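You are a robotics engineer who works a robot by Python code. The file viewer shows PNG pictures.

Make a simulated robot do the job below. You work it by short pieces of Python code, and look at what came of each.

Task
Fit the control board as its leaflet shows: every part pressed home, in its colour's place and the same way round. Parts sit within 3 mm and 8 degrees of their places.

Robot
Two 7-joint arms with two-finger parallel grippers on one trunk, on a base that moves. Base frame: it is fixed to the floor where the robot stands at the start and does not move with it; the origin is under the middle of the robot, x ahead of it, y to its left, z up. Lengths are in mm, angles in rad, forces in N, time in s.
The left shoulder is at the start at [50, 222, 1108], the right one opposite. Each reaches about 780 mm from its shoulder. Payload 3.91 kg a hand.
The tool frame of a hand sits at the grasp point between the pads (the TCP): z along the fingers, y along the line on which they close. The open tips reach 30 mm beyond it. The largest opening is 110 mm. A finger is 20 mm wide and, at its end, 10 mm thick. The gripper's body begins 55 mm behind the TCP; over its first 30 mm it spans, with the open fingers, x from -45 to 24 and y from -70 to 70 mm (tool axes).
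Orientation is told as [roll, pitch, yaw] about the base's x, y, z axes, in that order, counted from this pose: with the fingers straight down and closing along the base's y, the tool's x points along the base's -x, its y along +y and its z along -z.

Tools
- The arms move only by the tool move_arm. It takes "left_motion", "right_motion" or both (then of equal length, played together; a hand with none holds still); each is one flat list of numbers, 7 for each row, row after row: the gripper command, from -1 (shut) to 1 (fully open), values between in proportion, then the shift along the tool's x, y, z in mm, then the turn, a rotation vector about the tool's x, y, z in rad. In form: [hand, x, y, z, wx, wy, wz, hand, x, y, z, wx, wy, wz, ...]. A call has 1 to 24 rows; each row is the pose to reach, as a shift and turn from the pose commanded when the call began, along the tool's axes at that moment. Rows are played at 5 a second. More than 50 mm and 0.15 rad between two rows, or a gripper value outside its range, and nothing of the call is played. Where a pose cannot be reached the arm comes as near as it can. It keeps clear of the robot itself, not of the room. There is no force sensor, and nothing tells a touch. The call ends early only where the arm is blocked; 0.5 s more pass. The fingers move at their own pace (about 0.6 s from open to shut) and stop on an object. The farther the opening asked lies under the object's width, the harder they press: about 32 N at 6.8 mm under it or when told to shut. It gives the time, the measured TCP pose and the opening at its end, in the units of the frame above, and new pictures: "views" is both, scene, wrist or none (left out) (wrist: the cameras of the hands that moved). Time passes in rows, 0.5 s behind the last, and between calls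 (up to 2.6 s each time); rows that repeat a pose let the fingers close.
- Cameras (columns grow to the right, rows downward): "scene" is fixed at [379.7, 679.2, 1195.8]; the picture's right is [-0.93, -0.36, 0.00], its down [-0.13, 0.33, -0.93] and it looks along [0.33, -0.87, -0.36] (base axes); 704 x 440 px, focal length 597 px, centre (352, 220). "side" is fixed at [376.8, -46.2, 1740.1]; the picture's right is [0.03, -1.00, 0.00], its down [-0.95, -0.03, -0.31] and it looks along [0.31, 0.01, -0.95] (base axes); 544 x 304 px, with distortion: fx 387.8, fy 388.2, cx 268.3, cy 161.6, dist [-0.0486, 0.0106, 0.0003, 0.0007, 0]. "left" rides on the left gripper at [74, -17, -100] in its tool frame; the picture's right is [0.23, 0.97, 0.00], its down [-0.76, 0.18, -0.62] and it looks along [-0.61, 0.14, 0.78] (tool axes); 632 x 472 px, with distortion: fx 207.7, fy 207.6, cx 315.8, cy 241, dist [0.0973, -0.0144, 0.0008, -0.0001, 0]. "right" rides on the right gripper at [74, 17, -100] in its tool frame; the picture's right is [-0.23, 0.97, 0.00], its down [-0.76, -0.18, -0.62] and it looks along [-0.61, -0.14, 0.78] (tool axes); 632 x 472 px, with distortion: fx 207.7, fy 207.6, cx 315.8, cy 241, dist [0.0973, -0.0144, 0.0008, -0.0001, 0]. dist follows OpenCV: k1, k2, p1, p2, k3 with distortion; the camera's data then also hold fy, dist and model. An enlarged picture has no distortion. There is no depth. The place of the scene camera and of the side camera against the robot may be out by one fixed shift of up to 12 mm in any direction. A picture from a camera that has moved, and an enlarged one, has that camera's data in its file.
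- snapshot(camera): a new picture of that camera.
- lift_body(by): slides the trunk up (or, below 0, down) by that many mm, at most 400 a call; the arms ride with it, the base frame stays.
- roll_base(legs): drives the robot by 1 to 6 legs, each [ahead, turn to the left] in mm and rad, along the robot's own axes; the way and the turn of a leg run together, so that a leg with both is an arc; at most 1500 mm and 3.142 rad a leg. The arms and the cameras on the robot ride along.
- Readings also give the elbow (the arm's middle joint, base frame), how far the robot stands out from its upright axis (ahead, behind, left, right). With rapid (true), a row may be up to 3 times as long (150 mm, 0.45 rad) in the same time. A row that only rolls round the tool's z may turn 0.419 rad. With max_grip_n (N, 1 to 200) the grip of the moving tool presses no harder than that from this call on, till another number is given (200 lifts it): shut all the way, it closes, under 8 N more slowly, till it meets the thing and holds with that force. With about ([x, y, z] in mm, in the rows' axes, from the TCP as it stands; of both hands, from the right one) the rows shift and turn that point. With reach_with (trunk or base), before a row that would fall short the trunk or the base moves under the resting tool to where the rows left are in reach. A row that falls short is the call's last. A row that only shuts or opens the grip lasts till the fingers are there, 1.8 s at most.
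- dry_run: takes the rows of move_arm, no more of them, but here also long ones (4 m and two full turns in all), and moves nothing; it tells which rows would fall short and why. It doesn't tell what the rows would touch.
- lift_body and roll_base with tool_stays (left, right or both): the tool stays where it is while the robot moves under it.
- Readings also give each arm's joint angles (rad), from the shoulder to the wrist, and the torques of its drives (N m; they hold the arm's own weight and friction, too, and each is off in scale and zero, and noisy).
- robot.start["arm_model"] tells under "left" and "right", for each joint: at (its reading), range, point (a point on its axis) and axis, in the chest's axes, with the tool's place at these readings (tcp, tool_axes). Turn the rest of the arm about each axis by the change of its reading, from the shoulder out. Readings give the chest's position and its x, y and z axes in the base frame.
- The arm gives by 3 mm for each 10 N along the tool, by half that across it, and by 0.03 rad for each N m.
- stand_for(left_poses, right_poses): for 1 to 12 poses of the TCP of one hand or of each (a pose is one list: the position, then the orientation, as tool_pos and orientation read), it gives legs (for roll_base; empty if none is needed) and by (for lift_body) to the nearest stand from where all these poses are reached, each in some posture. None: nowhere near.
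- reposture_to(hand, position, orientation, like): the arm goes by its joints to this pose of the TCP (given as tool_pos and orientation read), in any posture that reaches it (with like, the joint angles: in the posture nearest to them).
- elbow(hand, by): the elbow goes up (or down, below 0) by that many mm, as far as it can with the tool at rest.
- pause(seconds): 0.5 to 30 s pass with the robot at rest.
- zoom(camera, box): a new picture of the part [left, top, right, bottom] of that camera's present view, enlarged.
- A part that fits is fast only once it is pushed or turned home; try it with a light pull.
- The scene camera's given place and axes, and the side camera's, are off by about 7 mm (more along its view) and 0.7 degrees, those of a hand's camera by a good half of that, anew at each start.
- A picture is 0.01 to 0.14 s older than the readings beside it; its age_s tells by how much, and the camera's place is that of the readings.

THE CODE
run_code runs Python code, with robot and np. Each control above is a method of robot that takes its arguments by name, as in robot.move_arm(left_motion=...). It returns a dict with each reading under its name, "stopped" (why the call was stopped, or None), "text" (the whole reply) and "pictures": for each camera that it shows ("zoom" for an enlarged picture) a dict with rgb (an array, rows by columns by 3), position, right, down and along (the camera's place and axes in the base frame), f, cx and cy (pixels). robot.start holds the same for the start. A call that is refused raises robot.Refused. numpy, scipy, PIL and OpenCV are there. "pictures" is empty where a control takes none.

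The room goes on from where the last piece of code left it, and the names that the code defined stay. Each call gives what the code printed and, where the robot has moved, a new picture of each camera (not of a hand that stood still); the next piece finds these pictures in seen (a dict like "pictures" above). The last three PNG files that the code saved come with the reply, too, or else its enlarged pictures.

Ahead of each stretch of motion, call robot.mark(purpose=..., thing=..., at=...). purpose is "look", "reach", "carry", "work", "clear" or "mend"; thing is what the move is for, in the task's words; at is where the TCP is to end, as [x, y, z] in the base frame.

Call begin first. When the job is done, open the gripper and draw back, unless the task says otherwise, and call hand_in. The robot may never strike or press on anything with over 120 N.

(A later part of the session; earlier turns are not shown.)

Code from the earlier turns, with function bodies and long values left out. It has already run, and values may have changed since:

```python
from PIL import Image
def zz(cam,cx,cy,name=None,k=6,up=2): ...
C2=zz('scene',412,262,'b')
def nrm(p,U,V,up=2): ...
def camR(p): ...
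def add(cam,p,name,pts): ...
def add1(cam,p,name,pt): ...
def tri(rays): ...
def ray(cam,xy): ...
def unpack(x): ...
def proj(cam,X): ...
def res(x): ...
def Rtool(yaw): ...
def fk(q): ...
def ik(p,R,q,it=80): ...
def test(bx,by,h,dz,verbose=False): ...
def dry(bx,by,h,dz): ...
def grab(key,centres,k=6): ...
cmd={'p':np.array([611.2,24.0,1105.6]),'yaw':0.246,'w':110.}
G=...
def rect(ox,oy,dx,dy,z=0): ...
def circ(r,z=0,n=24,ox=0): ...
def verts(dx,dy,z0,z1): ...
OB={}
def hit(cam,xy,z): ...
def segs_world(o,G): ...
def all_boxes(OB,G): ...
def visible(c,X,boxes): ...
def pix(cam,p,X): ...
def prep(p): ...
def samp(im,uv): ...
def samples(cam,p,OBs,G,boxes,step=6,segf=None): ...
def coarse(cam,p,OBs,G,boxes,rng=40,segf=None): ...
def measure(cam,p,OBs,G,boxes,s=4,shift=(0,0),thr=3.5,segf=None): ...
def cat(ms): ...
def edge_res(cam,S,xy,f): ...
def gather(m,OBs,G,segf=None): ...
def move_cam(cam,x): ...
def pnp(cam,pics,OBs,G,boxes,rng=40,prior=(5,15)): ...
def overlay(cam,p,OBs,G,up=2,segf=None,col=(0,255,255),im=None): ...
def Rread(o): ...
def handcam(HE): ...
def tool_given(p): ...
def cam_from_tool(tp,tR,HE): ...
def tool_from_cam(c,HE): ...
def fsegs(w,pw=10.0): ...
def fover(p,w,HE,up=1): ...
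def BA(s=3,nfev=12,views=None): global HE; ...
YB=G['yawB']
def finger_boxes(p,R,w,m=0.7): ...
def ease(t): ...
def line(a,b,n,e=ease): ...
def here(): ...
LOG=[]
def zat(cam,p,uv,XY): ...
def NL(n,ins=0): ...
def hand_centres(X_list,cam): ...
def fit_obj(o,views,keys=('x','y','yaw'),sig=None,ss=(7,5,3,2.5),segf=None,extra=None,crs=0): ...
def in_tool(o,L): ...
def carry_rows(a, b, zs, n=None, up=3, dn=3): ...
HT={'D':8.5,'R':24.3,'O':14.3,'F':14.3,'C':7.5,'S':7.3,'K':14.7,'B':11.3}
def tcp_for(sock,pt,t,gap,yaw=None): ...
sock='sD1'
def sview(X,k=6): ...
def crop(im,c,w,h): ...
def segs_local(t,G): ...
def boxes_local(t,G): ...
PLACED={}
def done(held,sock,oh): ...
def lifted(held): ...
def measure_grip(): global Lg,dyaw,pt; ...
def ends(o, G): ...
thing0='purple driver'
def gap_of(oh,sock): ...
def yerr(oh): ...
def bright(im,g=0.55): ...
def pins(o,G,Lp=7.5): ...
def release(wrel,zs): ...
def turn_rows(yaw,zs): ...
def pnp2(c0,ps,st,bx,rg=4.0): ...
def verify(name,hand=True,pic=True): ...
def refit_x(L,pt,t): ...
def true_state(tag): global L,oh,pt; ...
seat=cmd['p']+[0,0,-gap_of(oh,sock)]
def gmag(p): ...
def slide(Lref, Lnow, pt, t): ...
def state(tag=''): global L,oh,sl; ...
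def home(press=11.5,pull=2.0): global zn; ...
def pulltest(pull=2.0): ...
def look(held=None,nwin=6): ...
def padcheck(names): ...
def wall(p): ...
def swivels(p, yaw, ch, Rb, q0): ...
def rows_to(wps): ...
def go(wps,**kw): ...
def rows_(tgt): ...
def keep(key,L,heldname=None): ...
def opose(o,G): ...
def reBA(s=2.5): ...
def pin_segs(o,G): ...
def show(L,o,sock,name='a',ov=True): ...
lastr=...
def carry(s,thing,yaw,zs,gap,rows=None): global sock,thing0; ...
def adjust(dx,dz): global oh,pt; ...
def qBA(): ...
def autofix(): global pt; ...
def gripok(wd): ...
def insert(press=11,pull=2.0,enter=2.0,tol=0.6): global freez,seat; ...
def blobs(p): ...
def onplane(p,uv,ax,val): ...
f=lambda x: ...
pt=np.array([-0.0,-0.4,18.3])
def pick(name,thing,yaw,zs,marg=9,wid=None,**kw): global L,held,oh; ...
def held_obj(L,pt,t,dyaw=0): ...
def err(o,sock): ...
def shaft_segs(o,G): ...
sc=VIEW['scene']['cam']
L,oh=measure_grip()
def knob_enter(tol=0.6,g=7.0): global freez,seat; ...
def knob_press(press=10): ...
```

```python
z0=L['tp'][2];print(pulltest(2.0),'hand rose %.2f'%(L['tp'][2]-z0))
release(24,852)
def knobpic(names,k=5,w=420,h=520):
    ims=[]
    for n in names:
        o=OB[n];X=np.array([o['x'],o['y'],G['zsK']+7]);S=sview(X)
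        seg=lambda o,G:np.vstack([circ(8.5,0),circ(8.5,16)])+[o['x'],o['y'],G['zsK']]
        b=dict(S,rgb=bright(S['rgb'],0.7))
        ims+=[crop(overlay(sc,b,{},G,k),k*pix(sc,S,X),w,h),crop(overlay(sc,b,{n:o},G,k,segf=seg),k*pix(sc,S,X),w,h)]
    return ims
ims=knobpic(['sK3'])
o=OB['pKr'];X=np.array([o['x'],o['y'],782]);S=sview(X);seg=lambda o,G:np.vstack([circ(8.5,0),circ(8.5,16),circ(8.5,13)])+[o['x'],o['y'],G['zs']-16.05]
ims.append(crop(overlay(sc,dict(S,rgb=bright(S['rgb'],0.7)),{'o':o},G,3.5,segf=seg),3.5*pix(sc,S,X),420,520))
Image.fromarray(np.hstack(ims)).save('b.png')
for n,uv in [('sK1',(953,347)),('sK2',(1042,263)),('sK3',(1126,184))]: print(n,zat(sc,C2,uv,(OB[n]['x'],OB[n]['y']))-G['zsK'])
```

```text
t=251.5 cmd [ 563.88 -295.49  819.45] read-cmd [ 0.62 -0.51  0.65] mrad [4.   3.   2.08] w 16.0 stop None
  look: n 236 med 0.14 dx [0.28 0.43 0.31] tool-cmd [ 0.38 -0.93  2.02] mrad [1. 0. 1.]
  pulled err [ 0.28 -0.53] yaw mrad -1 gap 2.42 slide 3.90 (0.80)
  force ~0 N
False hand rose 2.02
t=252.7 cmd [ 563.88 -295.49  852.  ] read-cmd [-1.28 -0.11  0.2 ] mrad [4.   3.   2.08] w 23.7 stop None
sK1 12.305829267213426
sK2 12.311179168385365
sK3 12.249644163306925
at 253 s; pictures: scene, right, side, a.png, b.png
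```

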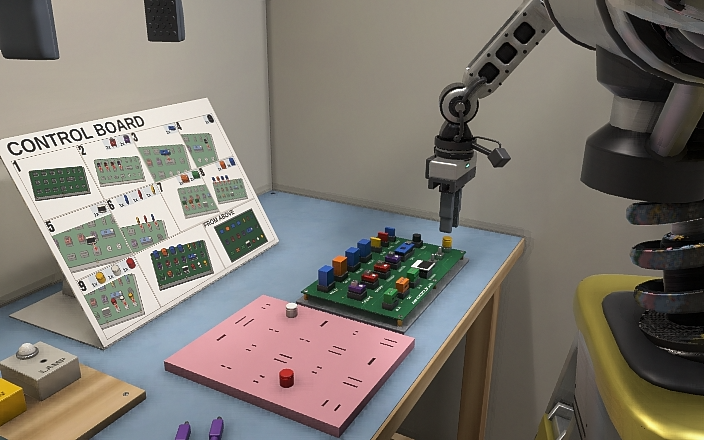

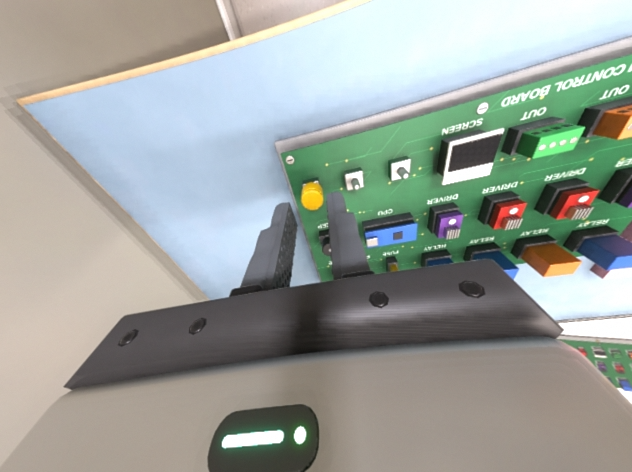

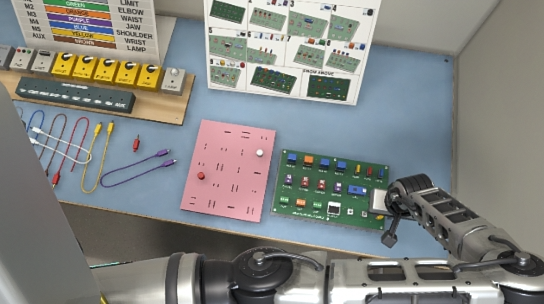

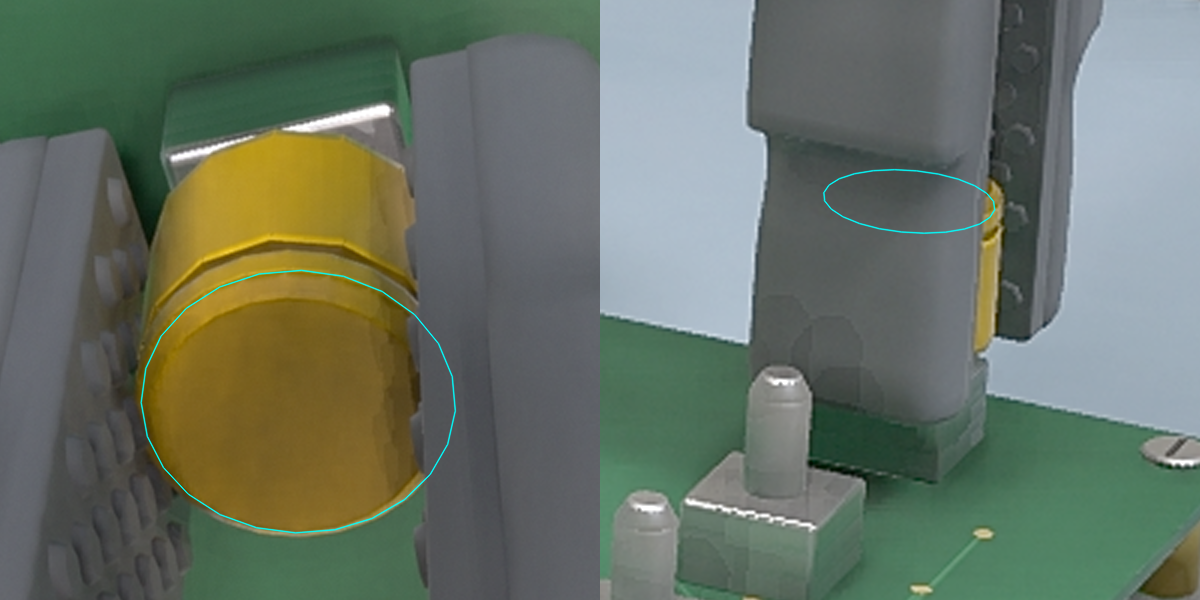

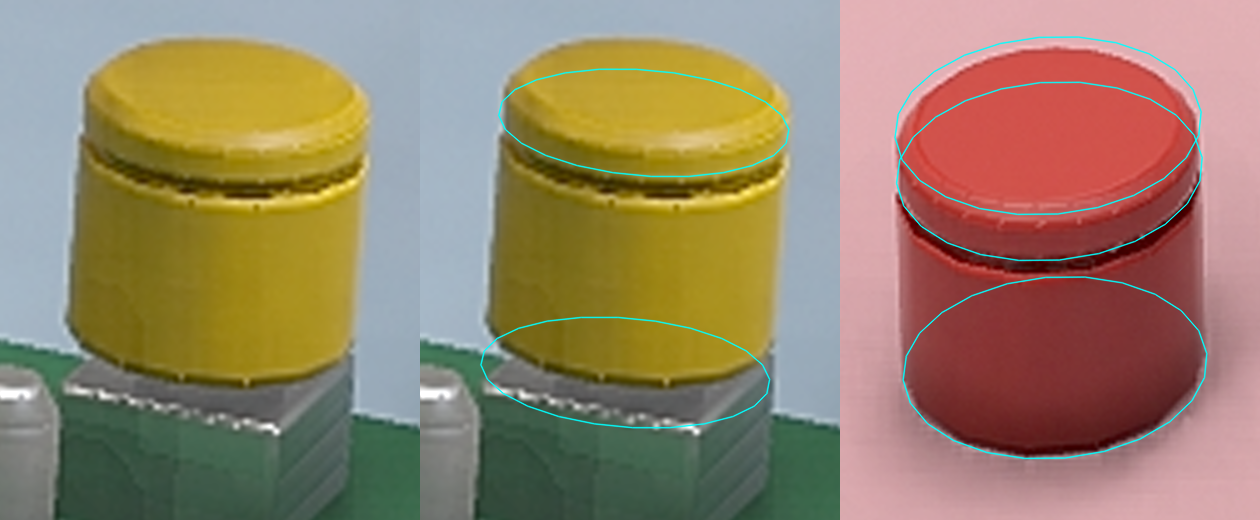

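```python
HT['K']=15.05
held='pKy';o=PLACED.pop(held);s=OB['sK3'];o=dict(t='K',x=s['x']-0.1,y=s['y'],z=G['zsK']+2.55+HT['K'],yaw=YB);OB[held]=o;yw=cmd['yaw']
tg_=np.array([o['x']-0.1,o['y']+0.5,o['z']+17.0-2.0])
robot.mark(purpose='mend',thing='yellow knob',at=list(map(float,tg_)))
go([(tg_+[0,0,dz],yw,24) for dz in (20,9,2.5,0)]+[(tg_,yw,0)],max_grip_n=7)
L=Lg=look(held);pt=in_tool(o,L);print(pt,refit_x(L,pt,'K'));pt[1]=0;dyaw=0.
p0=cmd['p'].copy();go([(p0+[0,0,dz],yw,0) for dz in (3,8,11.5,12.5)]);state('clear');show(L,oh,sock)
```

```text
t=254.6 cmd [ 564.21 -295.42  822.53] read-cmd [-0.51 -0.38  0.17] mrad [4.   1.   3.08] w 16.4 stop None
  look: n 241 med 0.13 dx [-0.36 -0.14 -0.2 ] tool-cmd [-0.39 -0.4   1.59] mrad [2. 0. 2.]
[-0.5  -0.06 16.59] (np.float64(-0.19955083125094375), ([(15, 0.45)], array([-0.2,  0. ])))
t=255.6 cmd [ 564.21 -295.42  835.03] read-cmd [-0.31  0.62 -0.43] mrad [4.   1.   2.08] w 16.4 stop None
  look: n 271 med 0.20 dx [ 0.09 -0.34 -0.15] tool-cmd [-0.67 -0.77  0.2 ] mrad [3. 1. 2.]
  clear err [-0.39 -0.26] yaw mrad -0 gap 13.66 slide 0.00 (0.98)
at 256 s; pictures: scene, right, side, a.png
```

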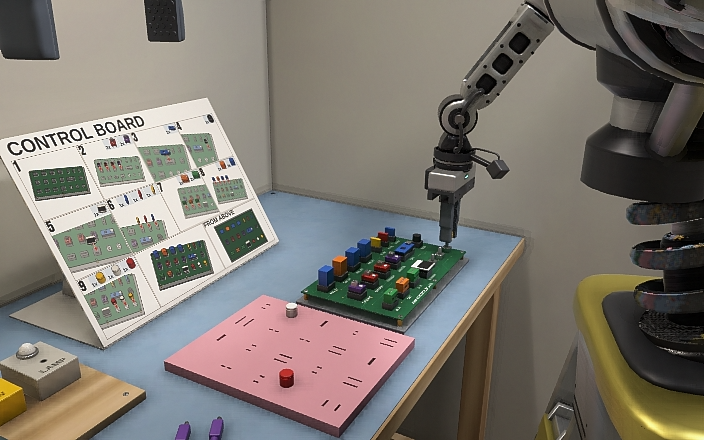

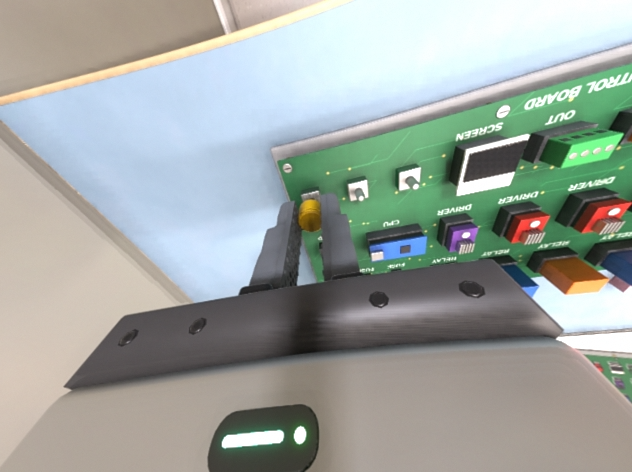

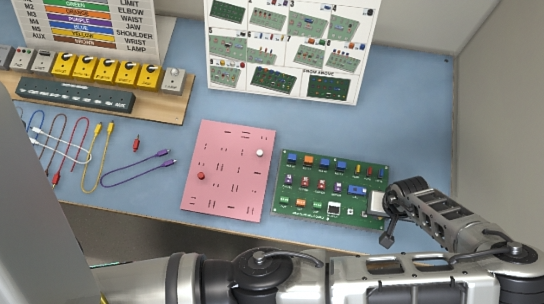

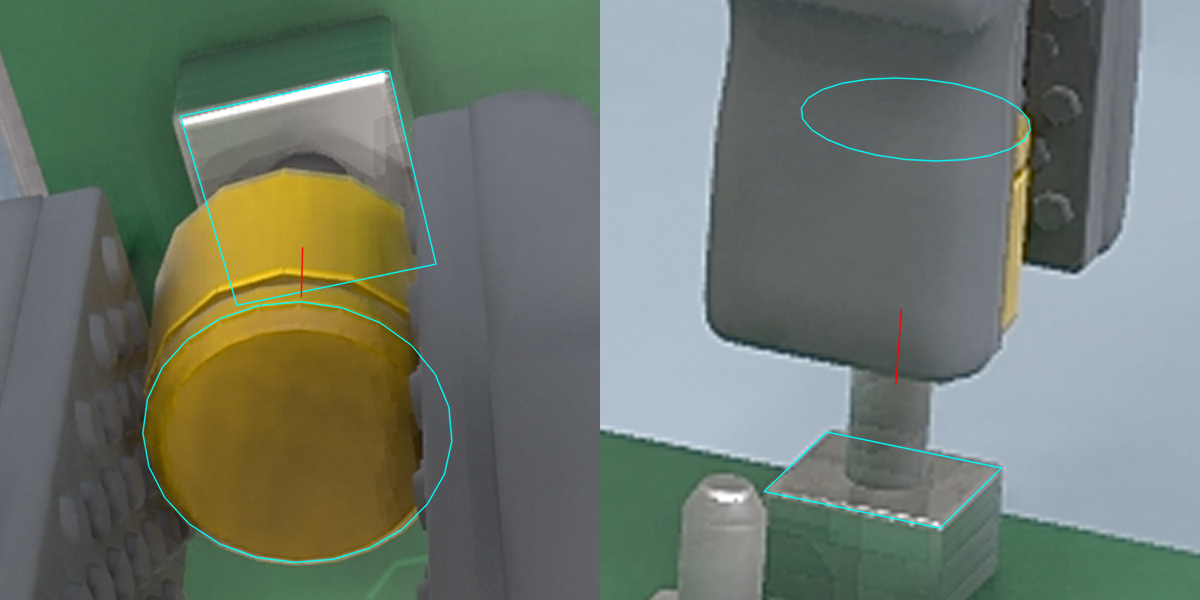

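```python
import inspect
robot.mark(purpose='mend',thing='yellow knob',at=list(map(float,tcp_for(sock,pt,'K',0,cmd['yaw']))))
ok=knob_enter()
print(ok,seat,freez,lastr['right_width'])
show(L,oh,None)
```

```text
t=256.7 cmd [ 564.5  -295.16  828.38] read-cmd [-1.3  -1.04 -0.48] mrad [4.   3.   3.08] w 16.4 stop None
  look: n 358 med 0.15 dx [-0.22 -0.18  2.75] tool-cmd [-0.58 -1.08  1.75] mrad [2. 1. 2.]
  entered err [-0.01 -0.32] yaw mrad -0 gap 8.55 slide 0.00 (0.99)
True [ 564.5  -295.16  821.38] 0.19970088710408618 16.4
at 257 s; pictures: scene, right, side, a.png
```

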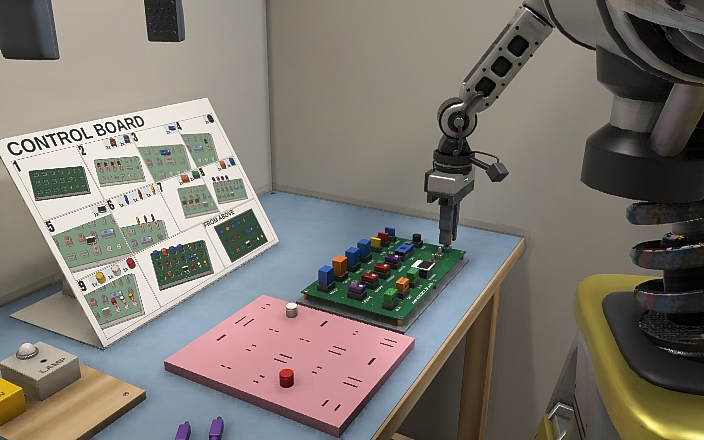

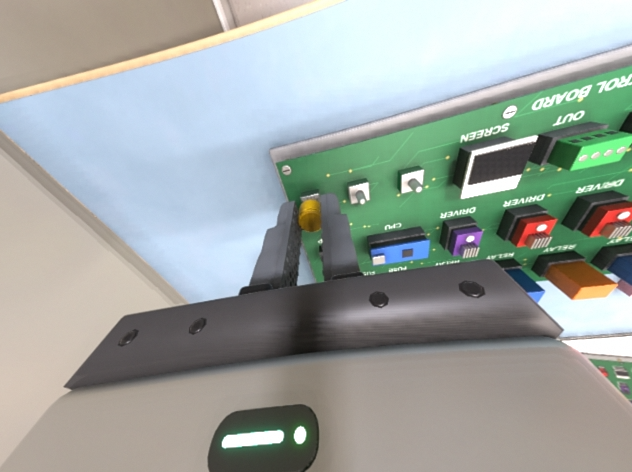

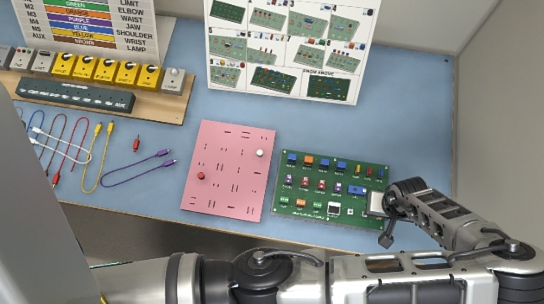

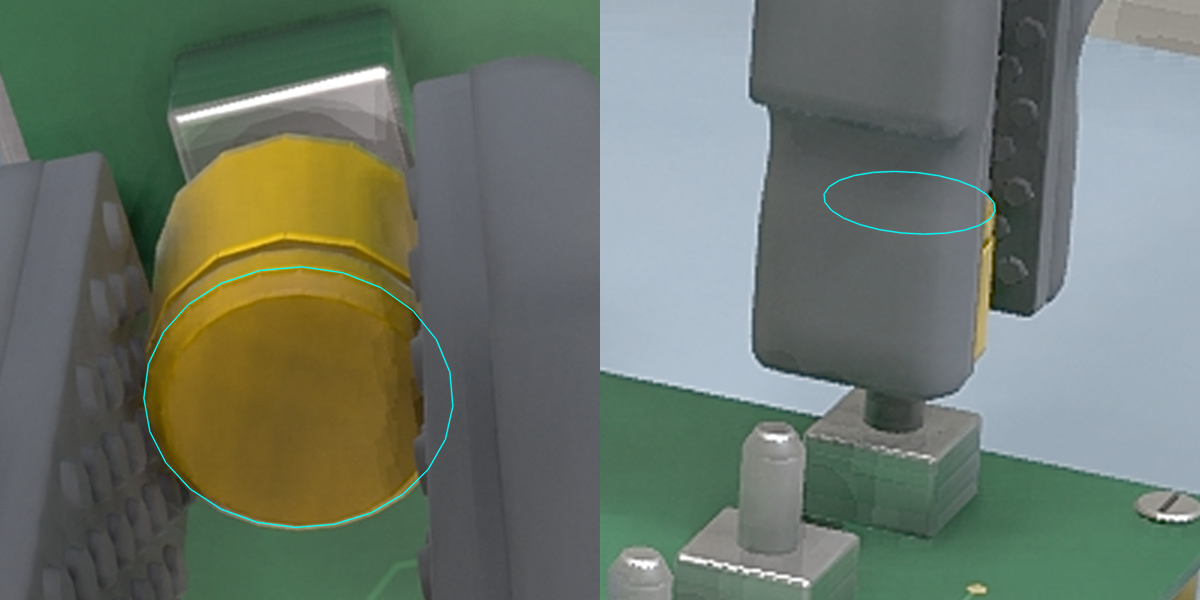

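```python
def knob_press(press=12):
    global seat,freez
    yw=cmd['yaw'];g=gap_of(oh,sock)
    seat=np.r_[cmd['p'][:2],cmd['p'][2]-g];freez=L['tp'][2]-cmd['p'][2]
    robot.mark(purpose='work',thing=thing0,at=list(map(float,tcp_for(sock,pt,'K',0,yw))))
    go([(seat+[0,0,z],yw,0) for z in (g-0.4,g-1.0,g-2.0,3.5,0,-press*0.5,-press*0.85,-press)],max_grip_n=200);state('pressed')
    print('  force ~%.0f N'%((L['tp'][2]-cmd['p'][2]-freez)/0.3),'width',lastr['right_width']);show(L,oh,None)
knob_press(12)
```

```text
t=258.6 cmd [ 564.5  -295.16  807.82] read-cmd [-0.5  -0.44  8.98] mrad [-3.   -3.    1.08] w 15.8 stop None
  look: n 227 med 0.14 dx [-0.32 -0.36  0.73] tool-cmd [-0.56 -0.85 11.46] mrad [-4. -5. -0.]
  pressed err [ 0.16 -0.28] yaw mrad -2 gap 0.76 slide 3.05 (0.94)
  force ~32 N width 15.8
at 259 s; pictures: scene, right, side, a.png
```

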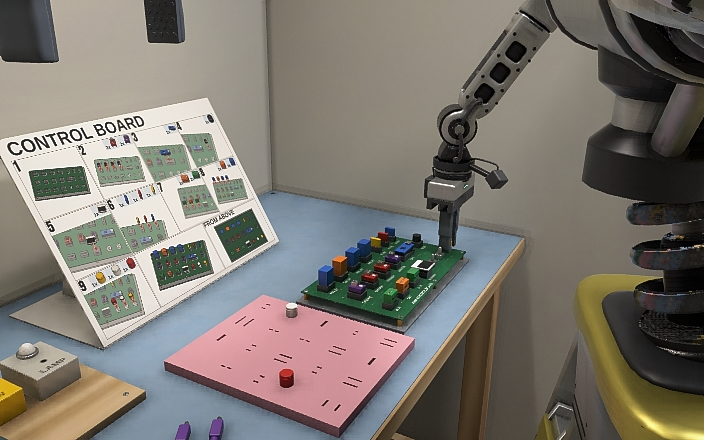

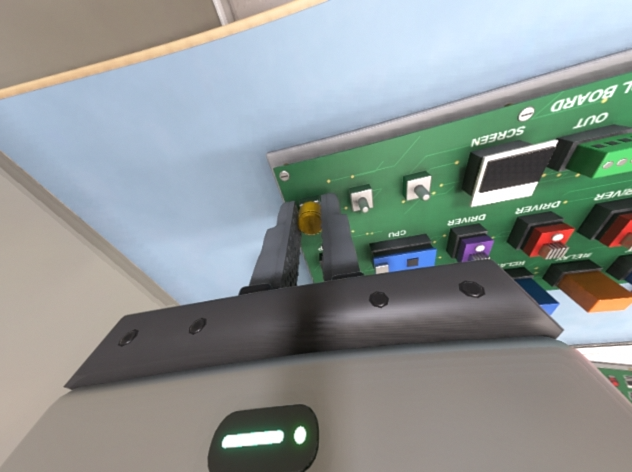

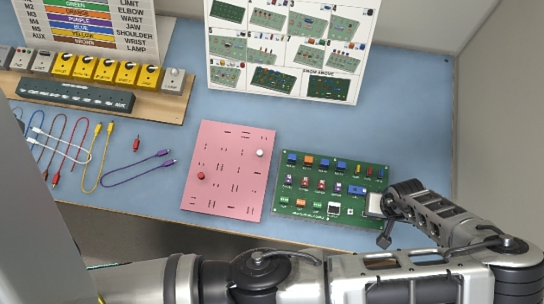

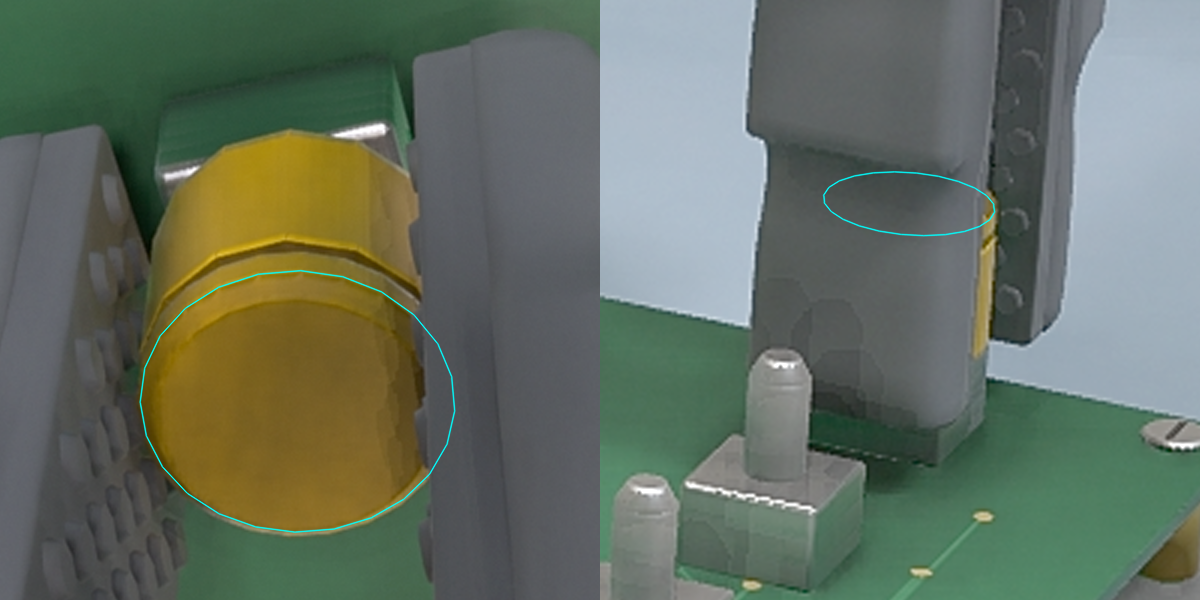

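```python
yw=cmd['yaw'];zn=L['tp'][2]-1.0
xy=np.array([OB[sock]['x'],OB[sock]['y']])-[-0.3,-0.6]
print(xy,cmd['p'],zn)
ztop=G['zsK']+HT['K']+30
robot.mark(purpose='mend',thing='yellow knob',at=[float(OB[sock]['x']),float(OB[sock]['y']),float(ztop)])
c0=cmd['p'][:2].copy()
go([(np.r_[c0,zn-4],yw,0),(np.r_[c0,zn-0.5],yw,0),(np.r_[c0,zn-0.5],yw,22),(np.r_[c0,zn+7],yw,22),(np.r_[(c0+xy)/2,ztop],yw,22),(np.r_[xy,ztop+4],yw,22),(np.r_[xy,ztop+4],yw,0)])
ims=knobpic(['sK3'],k=5)
from PIL import Image
Image.fromarray(np.hstack([np.array(i) for i in ims])).save('a.png')
```

```text
[ 564.71 -295.32] [ 564.5  -295.16  807.82] 818.2844379842322
t=260.8 cmd [ 564.71 -295.32  838.98] read-cmd [-1.91  0.02 -0.58] mrad [ 1.   -1.    2.08] w 0.1 stop None
at 261 s; pictures: scene, right, side, a.png
```

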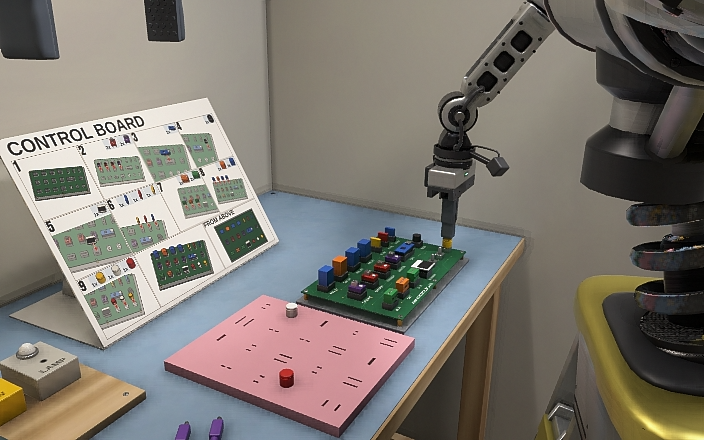

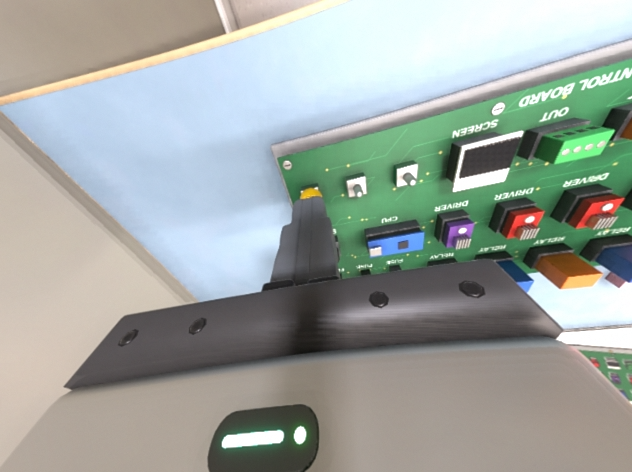

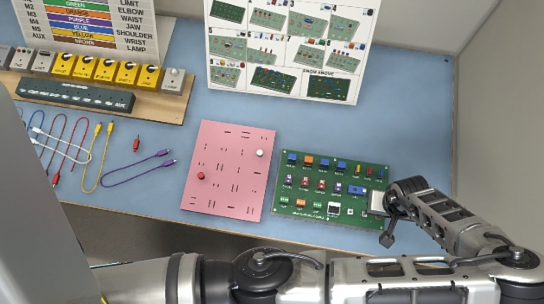

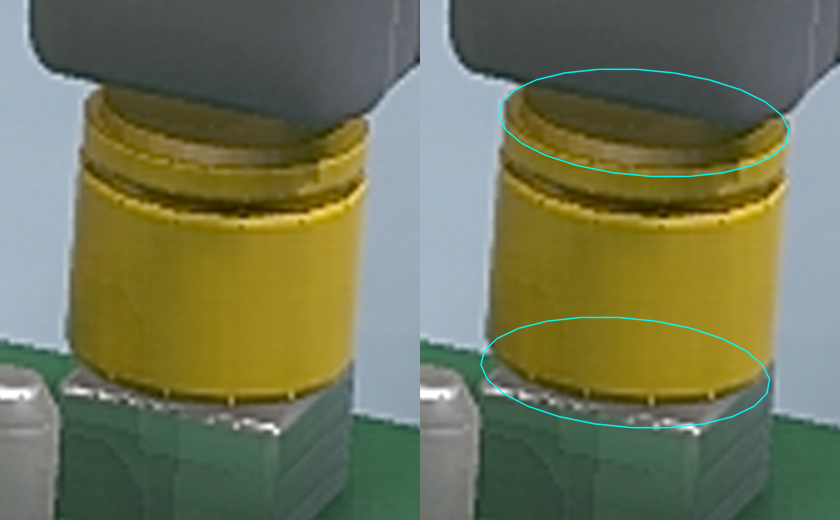

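```python
Xk=np.array([OB['sK3']['x'],OB['sK3']['y'],G['zsK']+7]);S_before=sview(Xk)
robot.mark(purpose='work',thing='yellow knob',at=[float(OB[sock]['x']),float(OB[sock]['y']),float(ztop)])
zc=ztop+1.0-1.8   # commanded height at which the tips touch
go([(np.r_[xy,zc+z],yw,0) for z in (1,-4,-9.5,-13,-14.5)])
Lp=look(None) if False else None
S_after=sview(Xk)
def two(Sa,Sb,X,k=5,w=420,h=520):
    return np.hstack([np.array(crop(overlay(sc,dict(S,rgb=bright(S['rgb'],0.7)),{},G,k),k*pix(sc,S,X),w,h)) for S in (Sa,Sb)])
Image.fromarray(two(S_before,S_after,Xk)).save('a.png')
```

```text
t=262.1 cmd [ 564.71 -295.32  819.68] read-cmd [-1.71 -0.88 17.02] mrad [-4.   -9.   -2.92] w 0.1 stop None
at 262 s; pictures: scene, left, side, a.png
```

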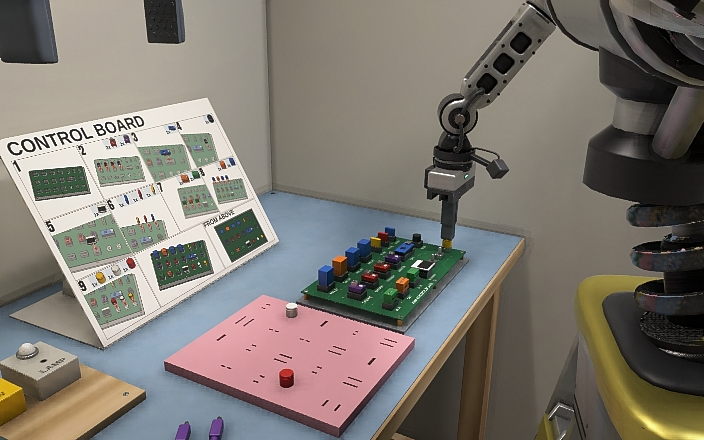

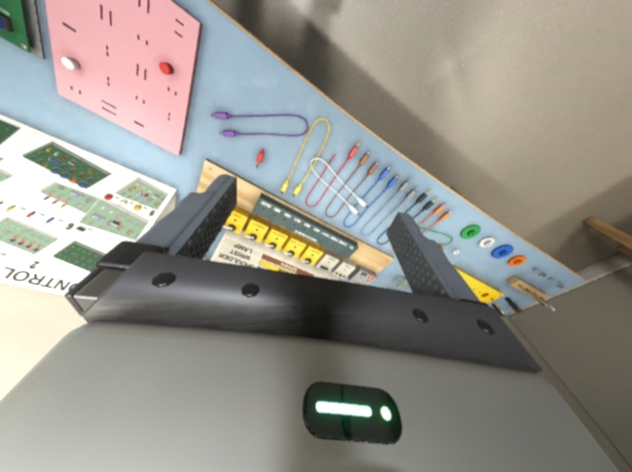

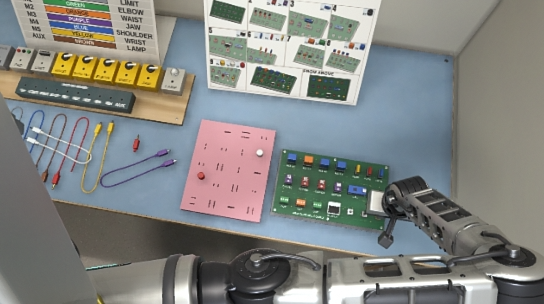

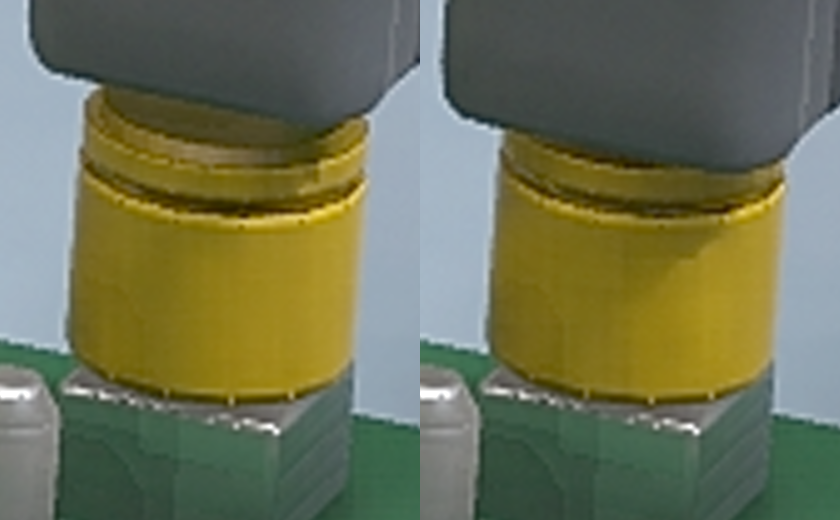

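```python
for i,l in list(enumerate(LOG))[-48:]:
    print(i,l[0].round(1),'read-cmd',(l[2]-l[0]).round(1),'w',l[4])
print(lastr['text'])
```

```text
80 [ 590.2 -101.8  814.1] read-cmd [ 1.7 -0.6  9.4] w 19.7
81 [ 590.2 -101.8  826.3] read-cmd [ 1.9 -0.9 -2.5] w 19.7
82 [ 590.2 -101.8  856. ] read-cmd [-0.2 -0.8 -1.4] w 28.0
83 [579.3  72.6 808.1] read-cmd [-0.3  0.3 -1. ] w 20.2
84 [596.5 -62.  833.7] read-cmd [ 0.5 -0.3  0.1] w 20.2
85 [595.8 -61.6 832.2] read-cmd [-0.6  0.8 -1.1] w 20.2
86 [596.1 -62.1 825.3] read-cmd [ 1.2 -0.1  2.4] w 20.2
87 [596.1 -62.1 812.3] read-cmd [ 0.8 -0.2  9.9] w 19.9
88 [596.1 -62.1 824.6] read-cmd [ 0.9 -0.3 -2.3] w 19.8
89 [596.1 -62.1 856. ] read-cmd [ 0.2 -1.   0. ] w 28.0
90 [635.9 115.  808.4] read-cmd [-0.2  0.7 -0.6] w 19.8
91 [ 688.1 -203.9  834.7] read-cmd [-1.5 -1.4  0.4] w 19.8
92 [ 688.  -203.3  826.8] read-cmd [-0.4 -1.6  3.1] w 19.8
93 [ 688.  -203.3  813.8] read-cmd [-0.4 -0.1 11.2] w 19.8
94 [ 688.  -203.3  826.2] read-cmd [-0.4 -0.2 -1.2] w 19.8
95 [ 688.  -203.3  862. ] read-cmd [-0.4 -1.7  0.7] w 28.0
96 [692.5 157.7 808.1] read-cmd [-1.5 -0.5  1.6] w 19.7
97 [ 692.8 -162.   835.7] read-cmd [-0.2 -0.6  0.3] w 19.7
98 [ 692.6 -162.1  827.3] read-cmd [ 0.3 -0.7  2.4] w 19.7
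99 [ 692.6 -162.1  814.3] read-cmd [-0.  -0.6 10.8] w 19.7
100 [ 692.6 -162.1  826.5] read-cmd [-0.  -0.7 -1.4] w 19.7
101 [ 692.6 -162.1  862. ] read-cmd [-0.4 -0.3  0.3] w 27.9
102 [770.6  -4.5 807.4] read-cmd [-0.5 -0.6  0. ] w 20.0
103 [ 699.1 -120.6  832.8] read-cmd [-0.3 -0.2  0.5] w 20.0
104 [ 698.9 -120.7  824.6] read-cmd [ 1.2 -0.7  4.4] w 20.0
105 [ 698.9 -120.7  811.6] read-cmd [-1.4 -1.3 12.9] w 20.0
106 [ 698.9 -120.7  824.2] read-cmd [-1.3 -1.4  0.4] w 19.9
107 [ 698.9 -120.7  862. ] read-cmd [-2.7 -1.4  2.5] w 27.5
108 [735.5 101.6 807.4] read-cmd [-0.4  0.8  2.3] w 19.8
109 [704.8 -79.1 833.9] read-cmd [-0.7 -0.5 -0.1] w 19.8
110 [705.1 -79.1 826.3] read-cmd [-0.2  0.8  3.6] w 19.8
111 [705.1 -79.1 813.3] read-cmd [-0.5 -0.6 11.4] w 19.8
112 [705.1 -79.1 825.7] read-cmd [-0.4 -0.8 -0.9] w 19.7
113 [705.1 -79.1 862. ] read-cmd [-0.1 -0.5  1. ] w 28.1
114 [784.1 144.  805.7] read-cmd [-1.4 -1.5  1.7] w 0.0
115 [696.6 134.8 805.9] read-cmd [-0.6  0.2  1.3] w 16.4
116 [ 564.2 -295.5  836.4] read-cmd [-1.  -0.3  0.5] w 16.4
117 [ 563.9 -295.5  828. ] read-cmd [-0.7 -1.  -0. ] w 16.4
118 [ 563.9 -295.5  811. ] read-cmd [ 0.2  0.9 10. ] w 16.2
119 [ 563.9 -295.5  808. ] read-cmd [ 0.4 -1.   9.2] w 16.0
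120 [ 563.9 -295.5  819.4] read-cmd [ 0.6 -0.5  0.7] w 16.0
121 [ 563.9 -295.5  852. ] read-cmd [-1.3 -0.1  0.2] w 23.7
122 [ 564.2 -295.4  822.5] read-cmd [-0.5 -0.4  0.2] w 16.4
123 [ 564.2 -295.4  835. ] read-cmd [-0.3  0.6 -0.4] w 16.4
124 [ 564.5 -295.2  828.4] read-cmd [-1.3 -1.  -0.5] w 16.4
125 [ 564.5 -295.2  807.8] read-cmd [-0.5 -0.4  9. ] w 15.8
126 [ 564.7 -295.3  839. ] read-cmd [-1.9  0.  -0.6] w 0.1
127 [ 564.7 -295.3  819.7] read-cmd [-1.7 -0.9 17. ] w 0.1
time_s: 262.1
left_tool_pos: [603.7, 438.5, 1204.6]
left_orientation: [-0.002, -0.003, 0.181]
left_width: 109.8
left_joint angles: [1.796, 0.859, -1.218, 1.995, 1.944, -1.972, 1.241]
left_joint torques: [8.68, -1.17, 4.81, -1.36, -0.04, -0.17, 0.1]
left_elbow: [465.5, 653.5, 1274.5]
right_tool_pos: [563.0, -296.2, 836.7]
right_orientation: [-0.004, -0.009, -0.144]
right_width: 0.1
right_joint angles: [0.756, 1.808, -1.702, 1.868, -1.693, 0.63, -2.709]
right_joint torques: [-2.17, -1.65, -1.79, -0.72, -0.19, -1.06, 0.03]
right_elbow: [397.5, -324.4, 1258.2]
right joints allow a turn about the tool's z of: [5.585, -0.175]
trunk travel left (down, up): [-464.0, 19.0]
robot x, y, heading: [291.2, 181.8, 0.181]
stands out: [398.0, 293.0, 506.0, 577.0]
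chest position: [289.8, 184.2, 1222.7]
chest axes: [[0.9838, 0.1792, 0.0017], [-0.1792, 0.9838, -0.0039], [-0.0024, 0.0035, 1.0]]
at 262 s; pictures: none, as the robot has not moved
```

```python
zg=G['zsK']+0.9+3+30-1.8
robot.mark(purpose='reach',thing='yellow knob',at=[float(OB[sock]['x']),float(OB[sock]['y']),float(zg+1.8)])
xy=np.array([OB[sock]['x'],OB[sock]['y']])-[-0.4,-0.8]
go([(np.r_[xy,zc-6],yw,0),(np.r_[xy,zc+2],yw,0),(np.r_[xy,zc+4],yw,0),(np.r_[xy,zc+4],yw,24),(np.r_[xy,zc-2],yw,24),(np.r_[xy,zg+3],yw,24),(np.r_[xy,zg],yw,24),(np.r_[xy,zg],yw,0)],max_grip_n=14)
OB['pKy'].update(x=OB[sock]['x'],y=OB[sock]['y'],z=G['zsK']+0.76+HT['K'])
L,oh=measure_grip();print('  refit',refit_x(L,pt,'K'));state('gripped');show(L,oh,None)
S_grip=sview(Xk);L_grip=L
```

```text
t=264.9 cmd [ 564.81 -295.12  822.03] read-cmd [-0.91 -0.88 -1.13] mrad [ 0.    1.   -0.92] w 15.9 stop None
  look: n 237 med 0.13 dx [0.27 0.58 0.31] tool-cmd [-0.47 -0.92  0.95] mrad [-3. -0. -1.]
  map part in tool [-0.04  0.17 17.24]
  refit (np.float64(-0.13189647654585213), ([(13, 0.39)], array([-0.13,  0.15])))
  look: n 237 med 0.13 dx [0.32 0.55 0.31] tool-cmd [-0.43 -0.93  0.94] mrad [-2. -0. -0.]
  gripped err [ 0.01 -0.21] yaw mrad -2 gap 0.74 slide 0.00 (1.00)
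at 265 s; pictures: scene, right, left, side, a.png
```

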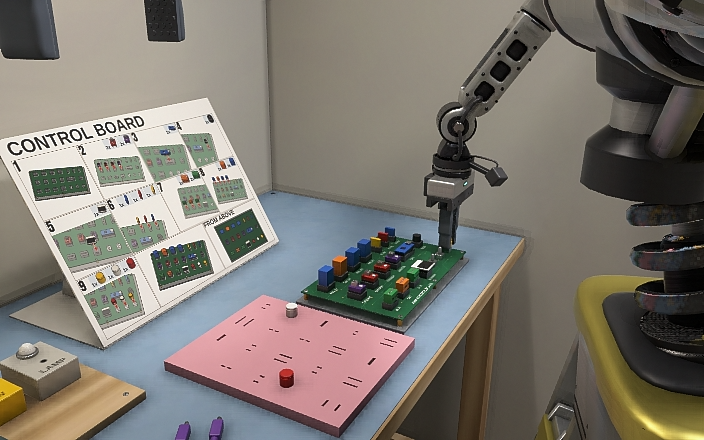

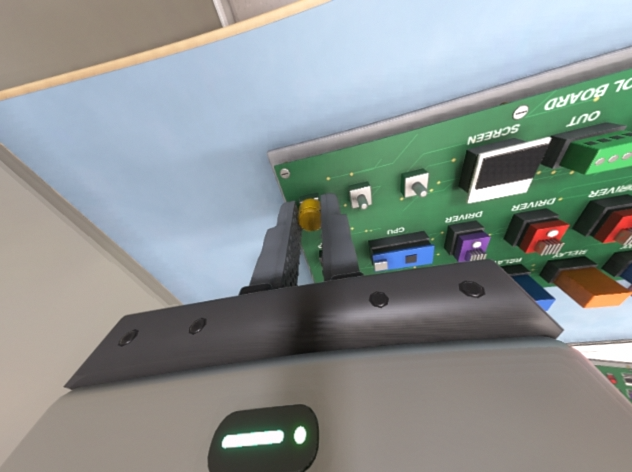

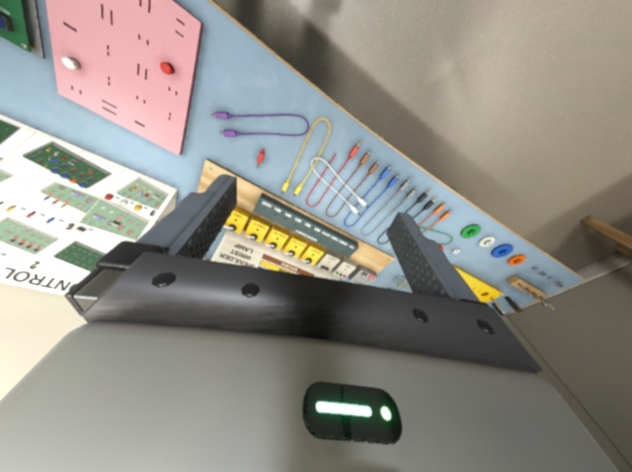

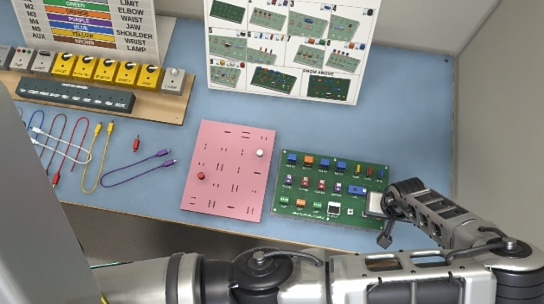

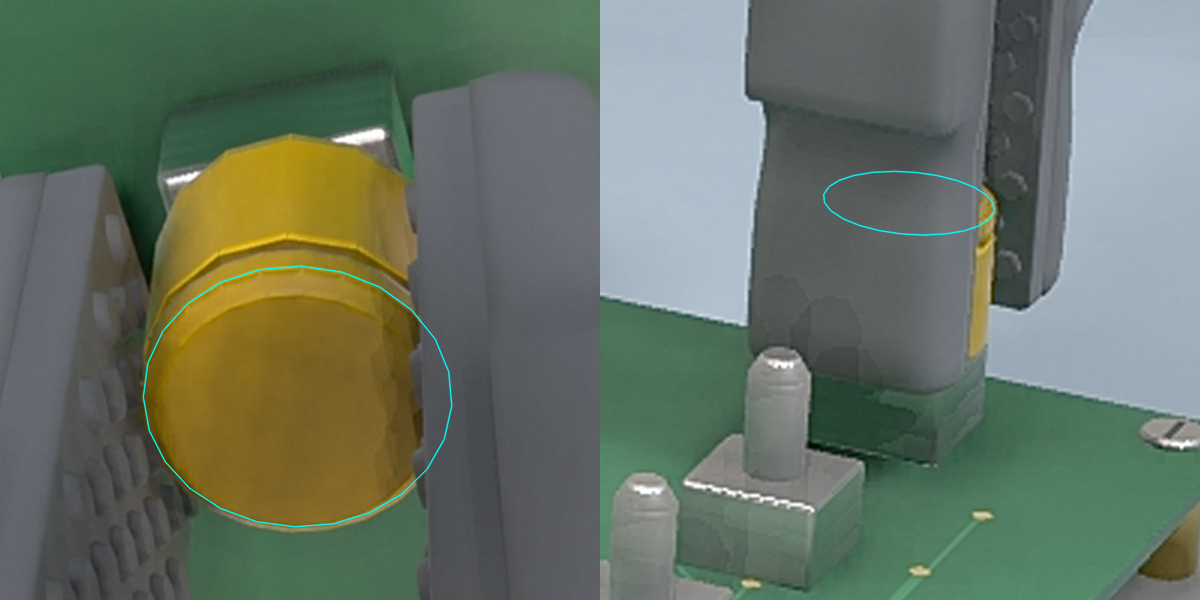

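```python
robot.mark(purpose='work',thing='yellow knob',at=list(map(float,cmd['p']+[0,0,2])))
freez=L['tp'][2]-cmd['p'][2];p0=cmd['p'].copy()
go([(p0+[0,0,1.2],yw,0),(p0+[0,0,2.2],yw,0)]);state('pulled')
print('  force ~%.0f N'%((L['tp'][2]-cmd['p'][2]-freez)/0.3))
S_pull=sview(Xk)
Image.fromarray(two(S_grip,S_pull,Xk)).save('b.png');show(L,oh,None)
```

```text
t=265.4 cmd [ 564.81 -295.12  824.23] read-cmd [-0.91 -0.88 -3.33] mrad [ 0.    1.   -0.92] w 15.9 stop None
  look: n 237 med 0.13 dx [0.23 0.51 0.27] tool-cmd [-0.48 -0.9  -1.23] mrad [-3. -1. -1.]
  pulled err [-0.02 -0.21] yaw mrad -3 gap 0.77 slide 0.00 (0.99)
  force ~-7 N
at 265 s; pictures: scene, side, b.png, a.png
```

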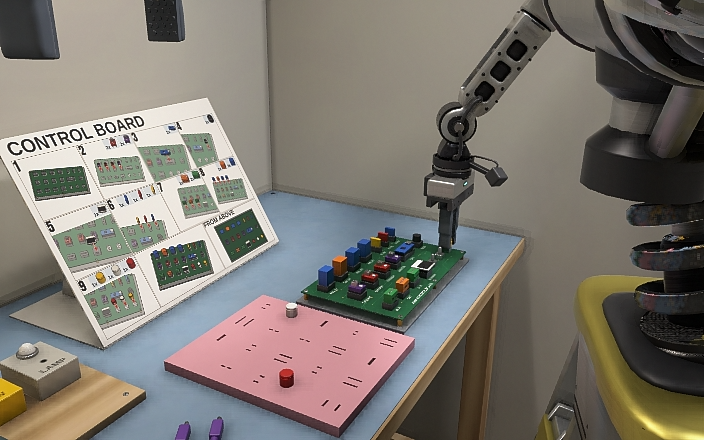

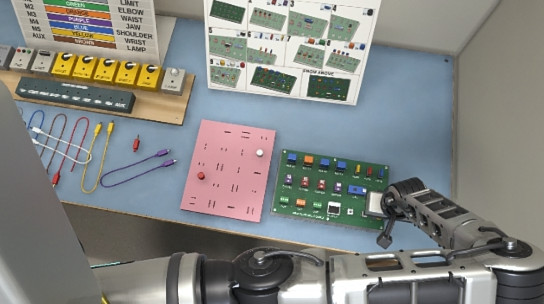

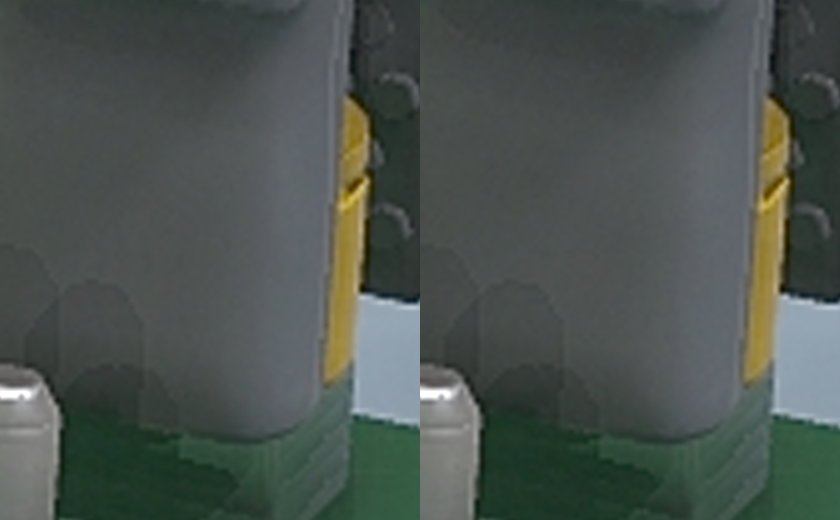

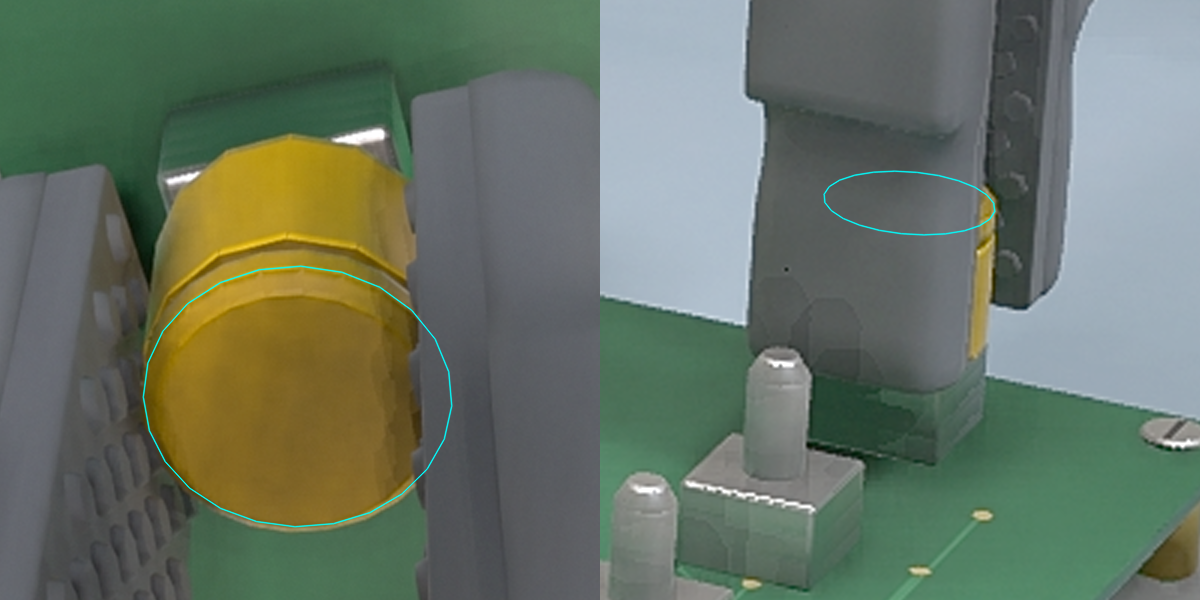

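```python
release(24,852)
ims=knobpic(['sK3'])[:1]
for n in ['pKw','pKr']:
    o=OB[n];X=np.array([o['x'],o['y'],G['zpad']+8]);S=sview(X)
    o2,info=fit_obj(o,[(sc,S,[])],keys=('x','y'),sig=dict(x=1,y=1),ss=(5,3,2.5))
    print(n,o,[o2['x']-o['x'],o2['y']-o['y']],info)
    ims.append(crop(overlay(sc,S,{n:o},G,3),3*pix(sc,S,X),420,520))
Image.fromarray(np.hstack([np.array(i) for i in ims])).save('a.png')
```

```text
t=266.6 cmd [ 564.81 -295.12  852.  ] read-cmd [-0.11 -0.28 -0.5 ] mrad [-2.    1.   -0.92] w 23.7 stop None
pKw {'t': 'K', 'x': np.float64(723.9830855883744), 'y': np.float64(4.527859113749996), 'yaw': np.float64(-0.13962634015954636)} [np.float64(0.03270931477106842), np.float64(0.051972378274038)] [(24, 0.39)]
pKr {'t': 'K', 'x': np.float64(657.753486752544), 'y': np.float64(153.71601745462198), 'yaw': np.float64(-0.13962634015954636)} [np.float64(0.08796910339242459), np.float64(-0.09553566904850186)] [(24, 0.29)]
at 267 s; pictures: scene, right, side, a.png
```

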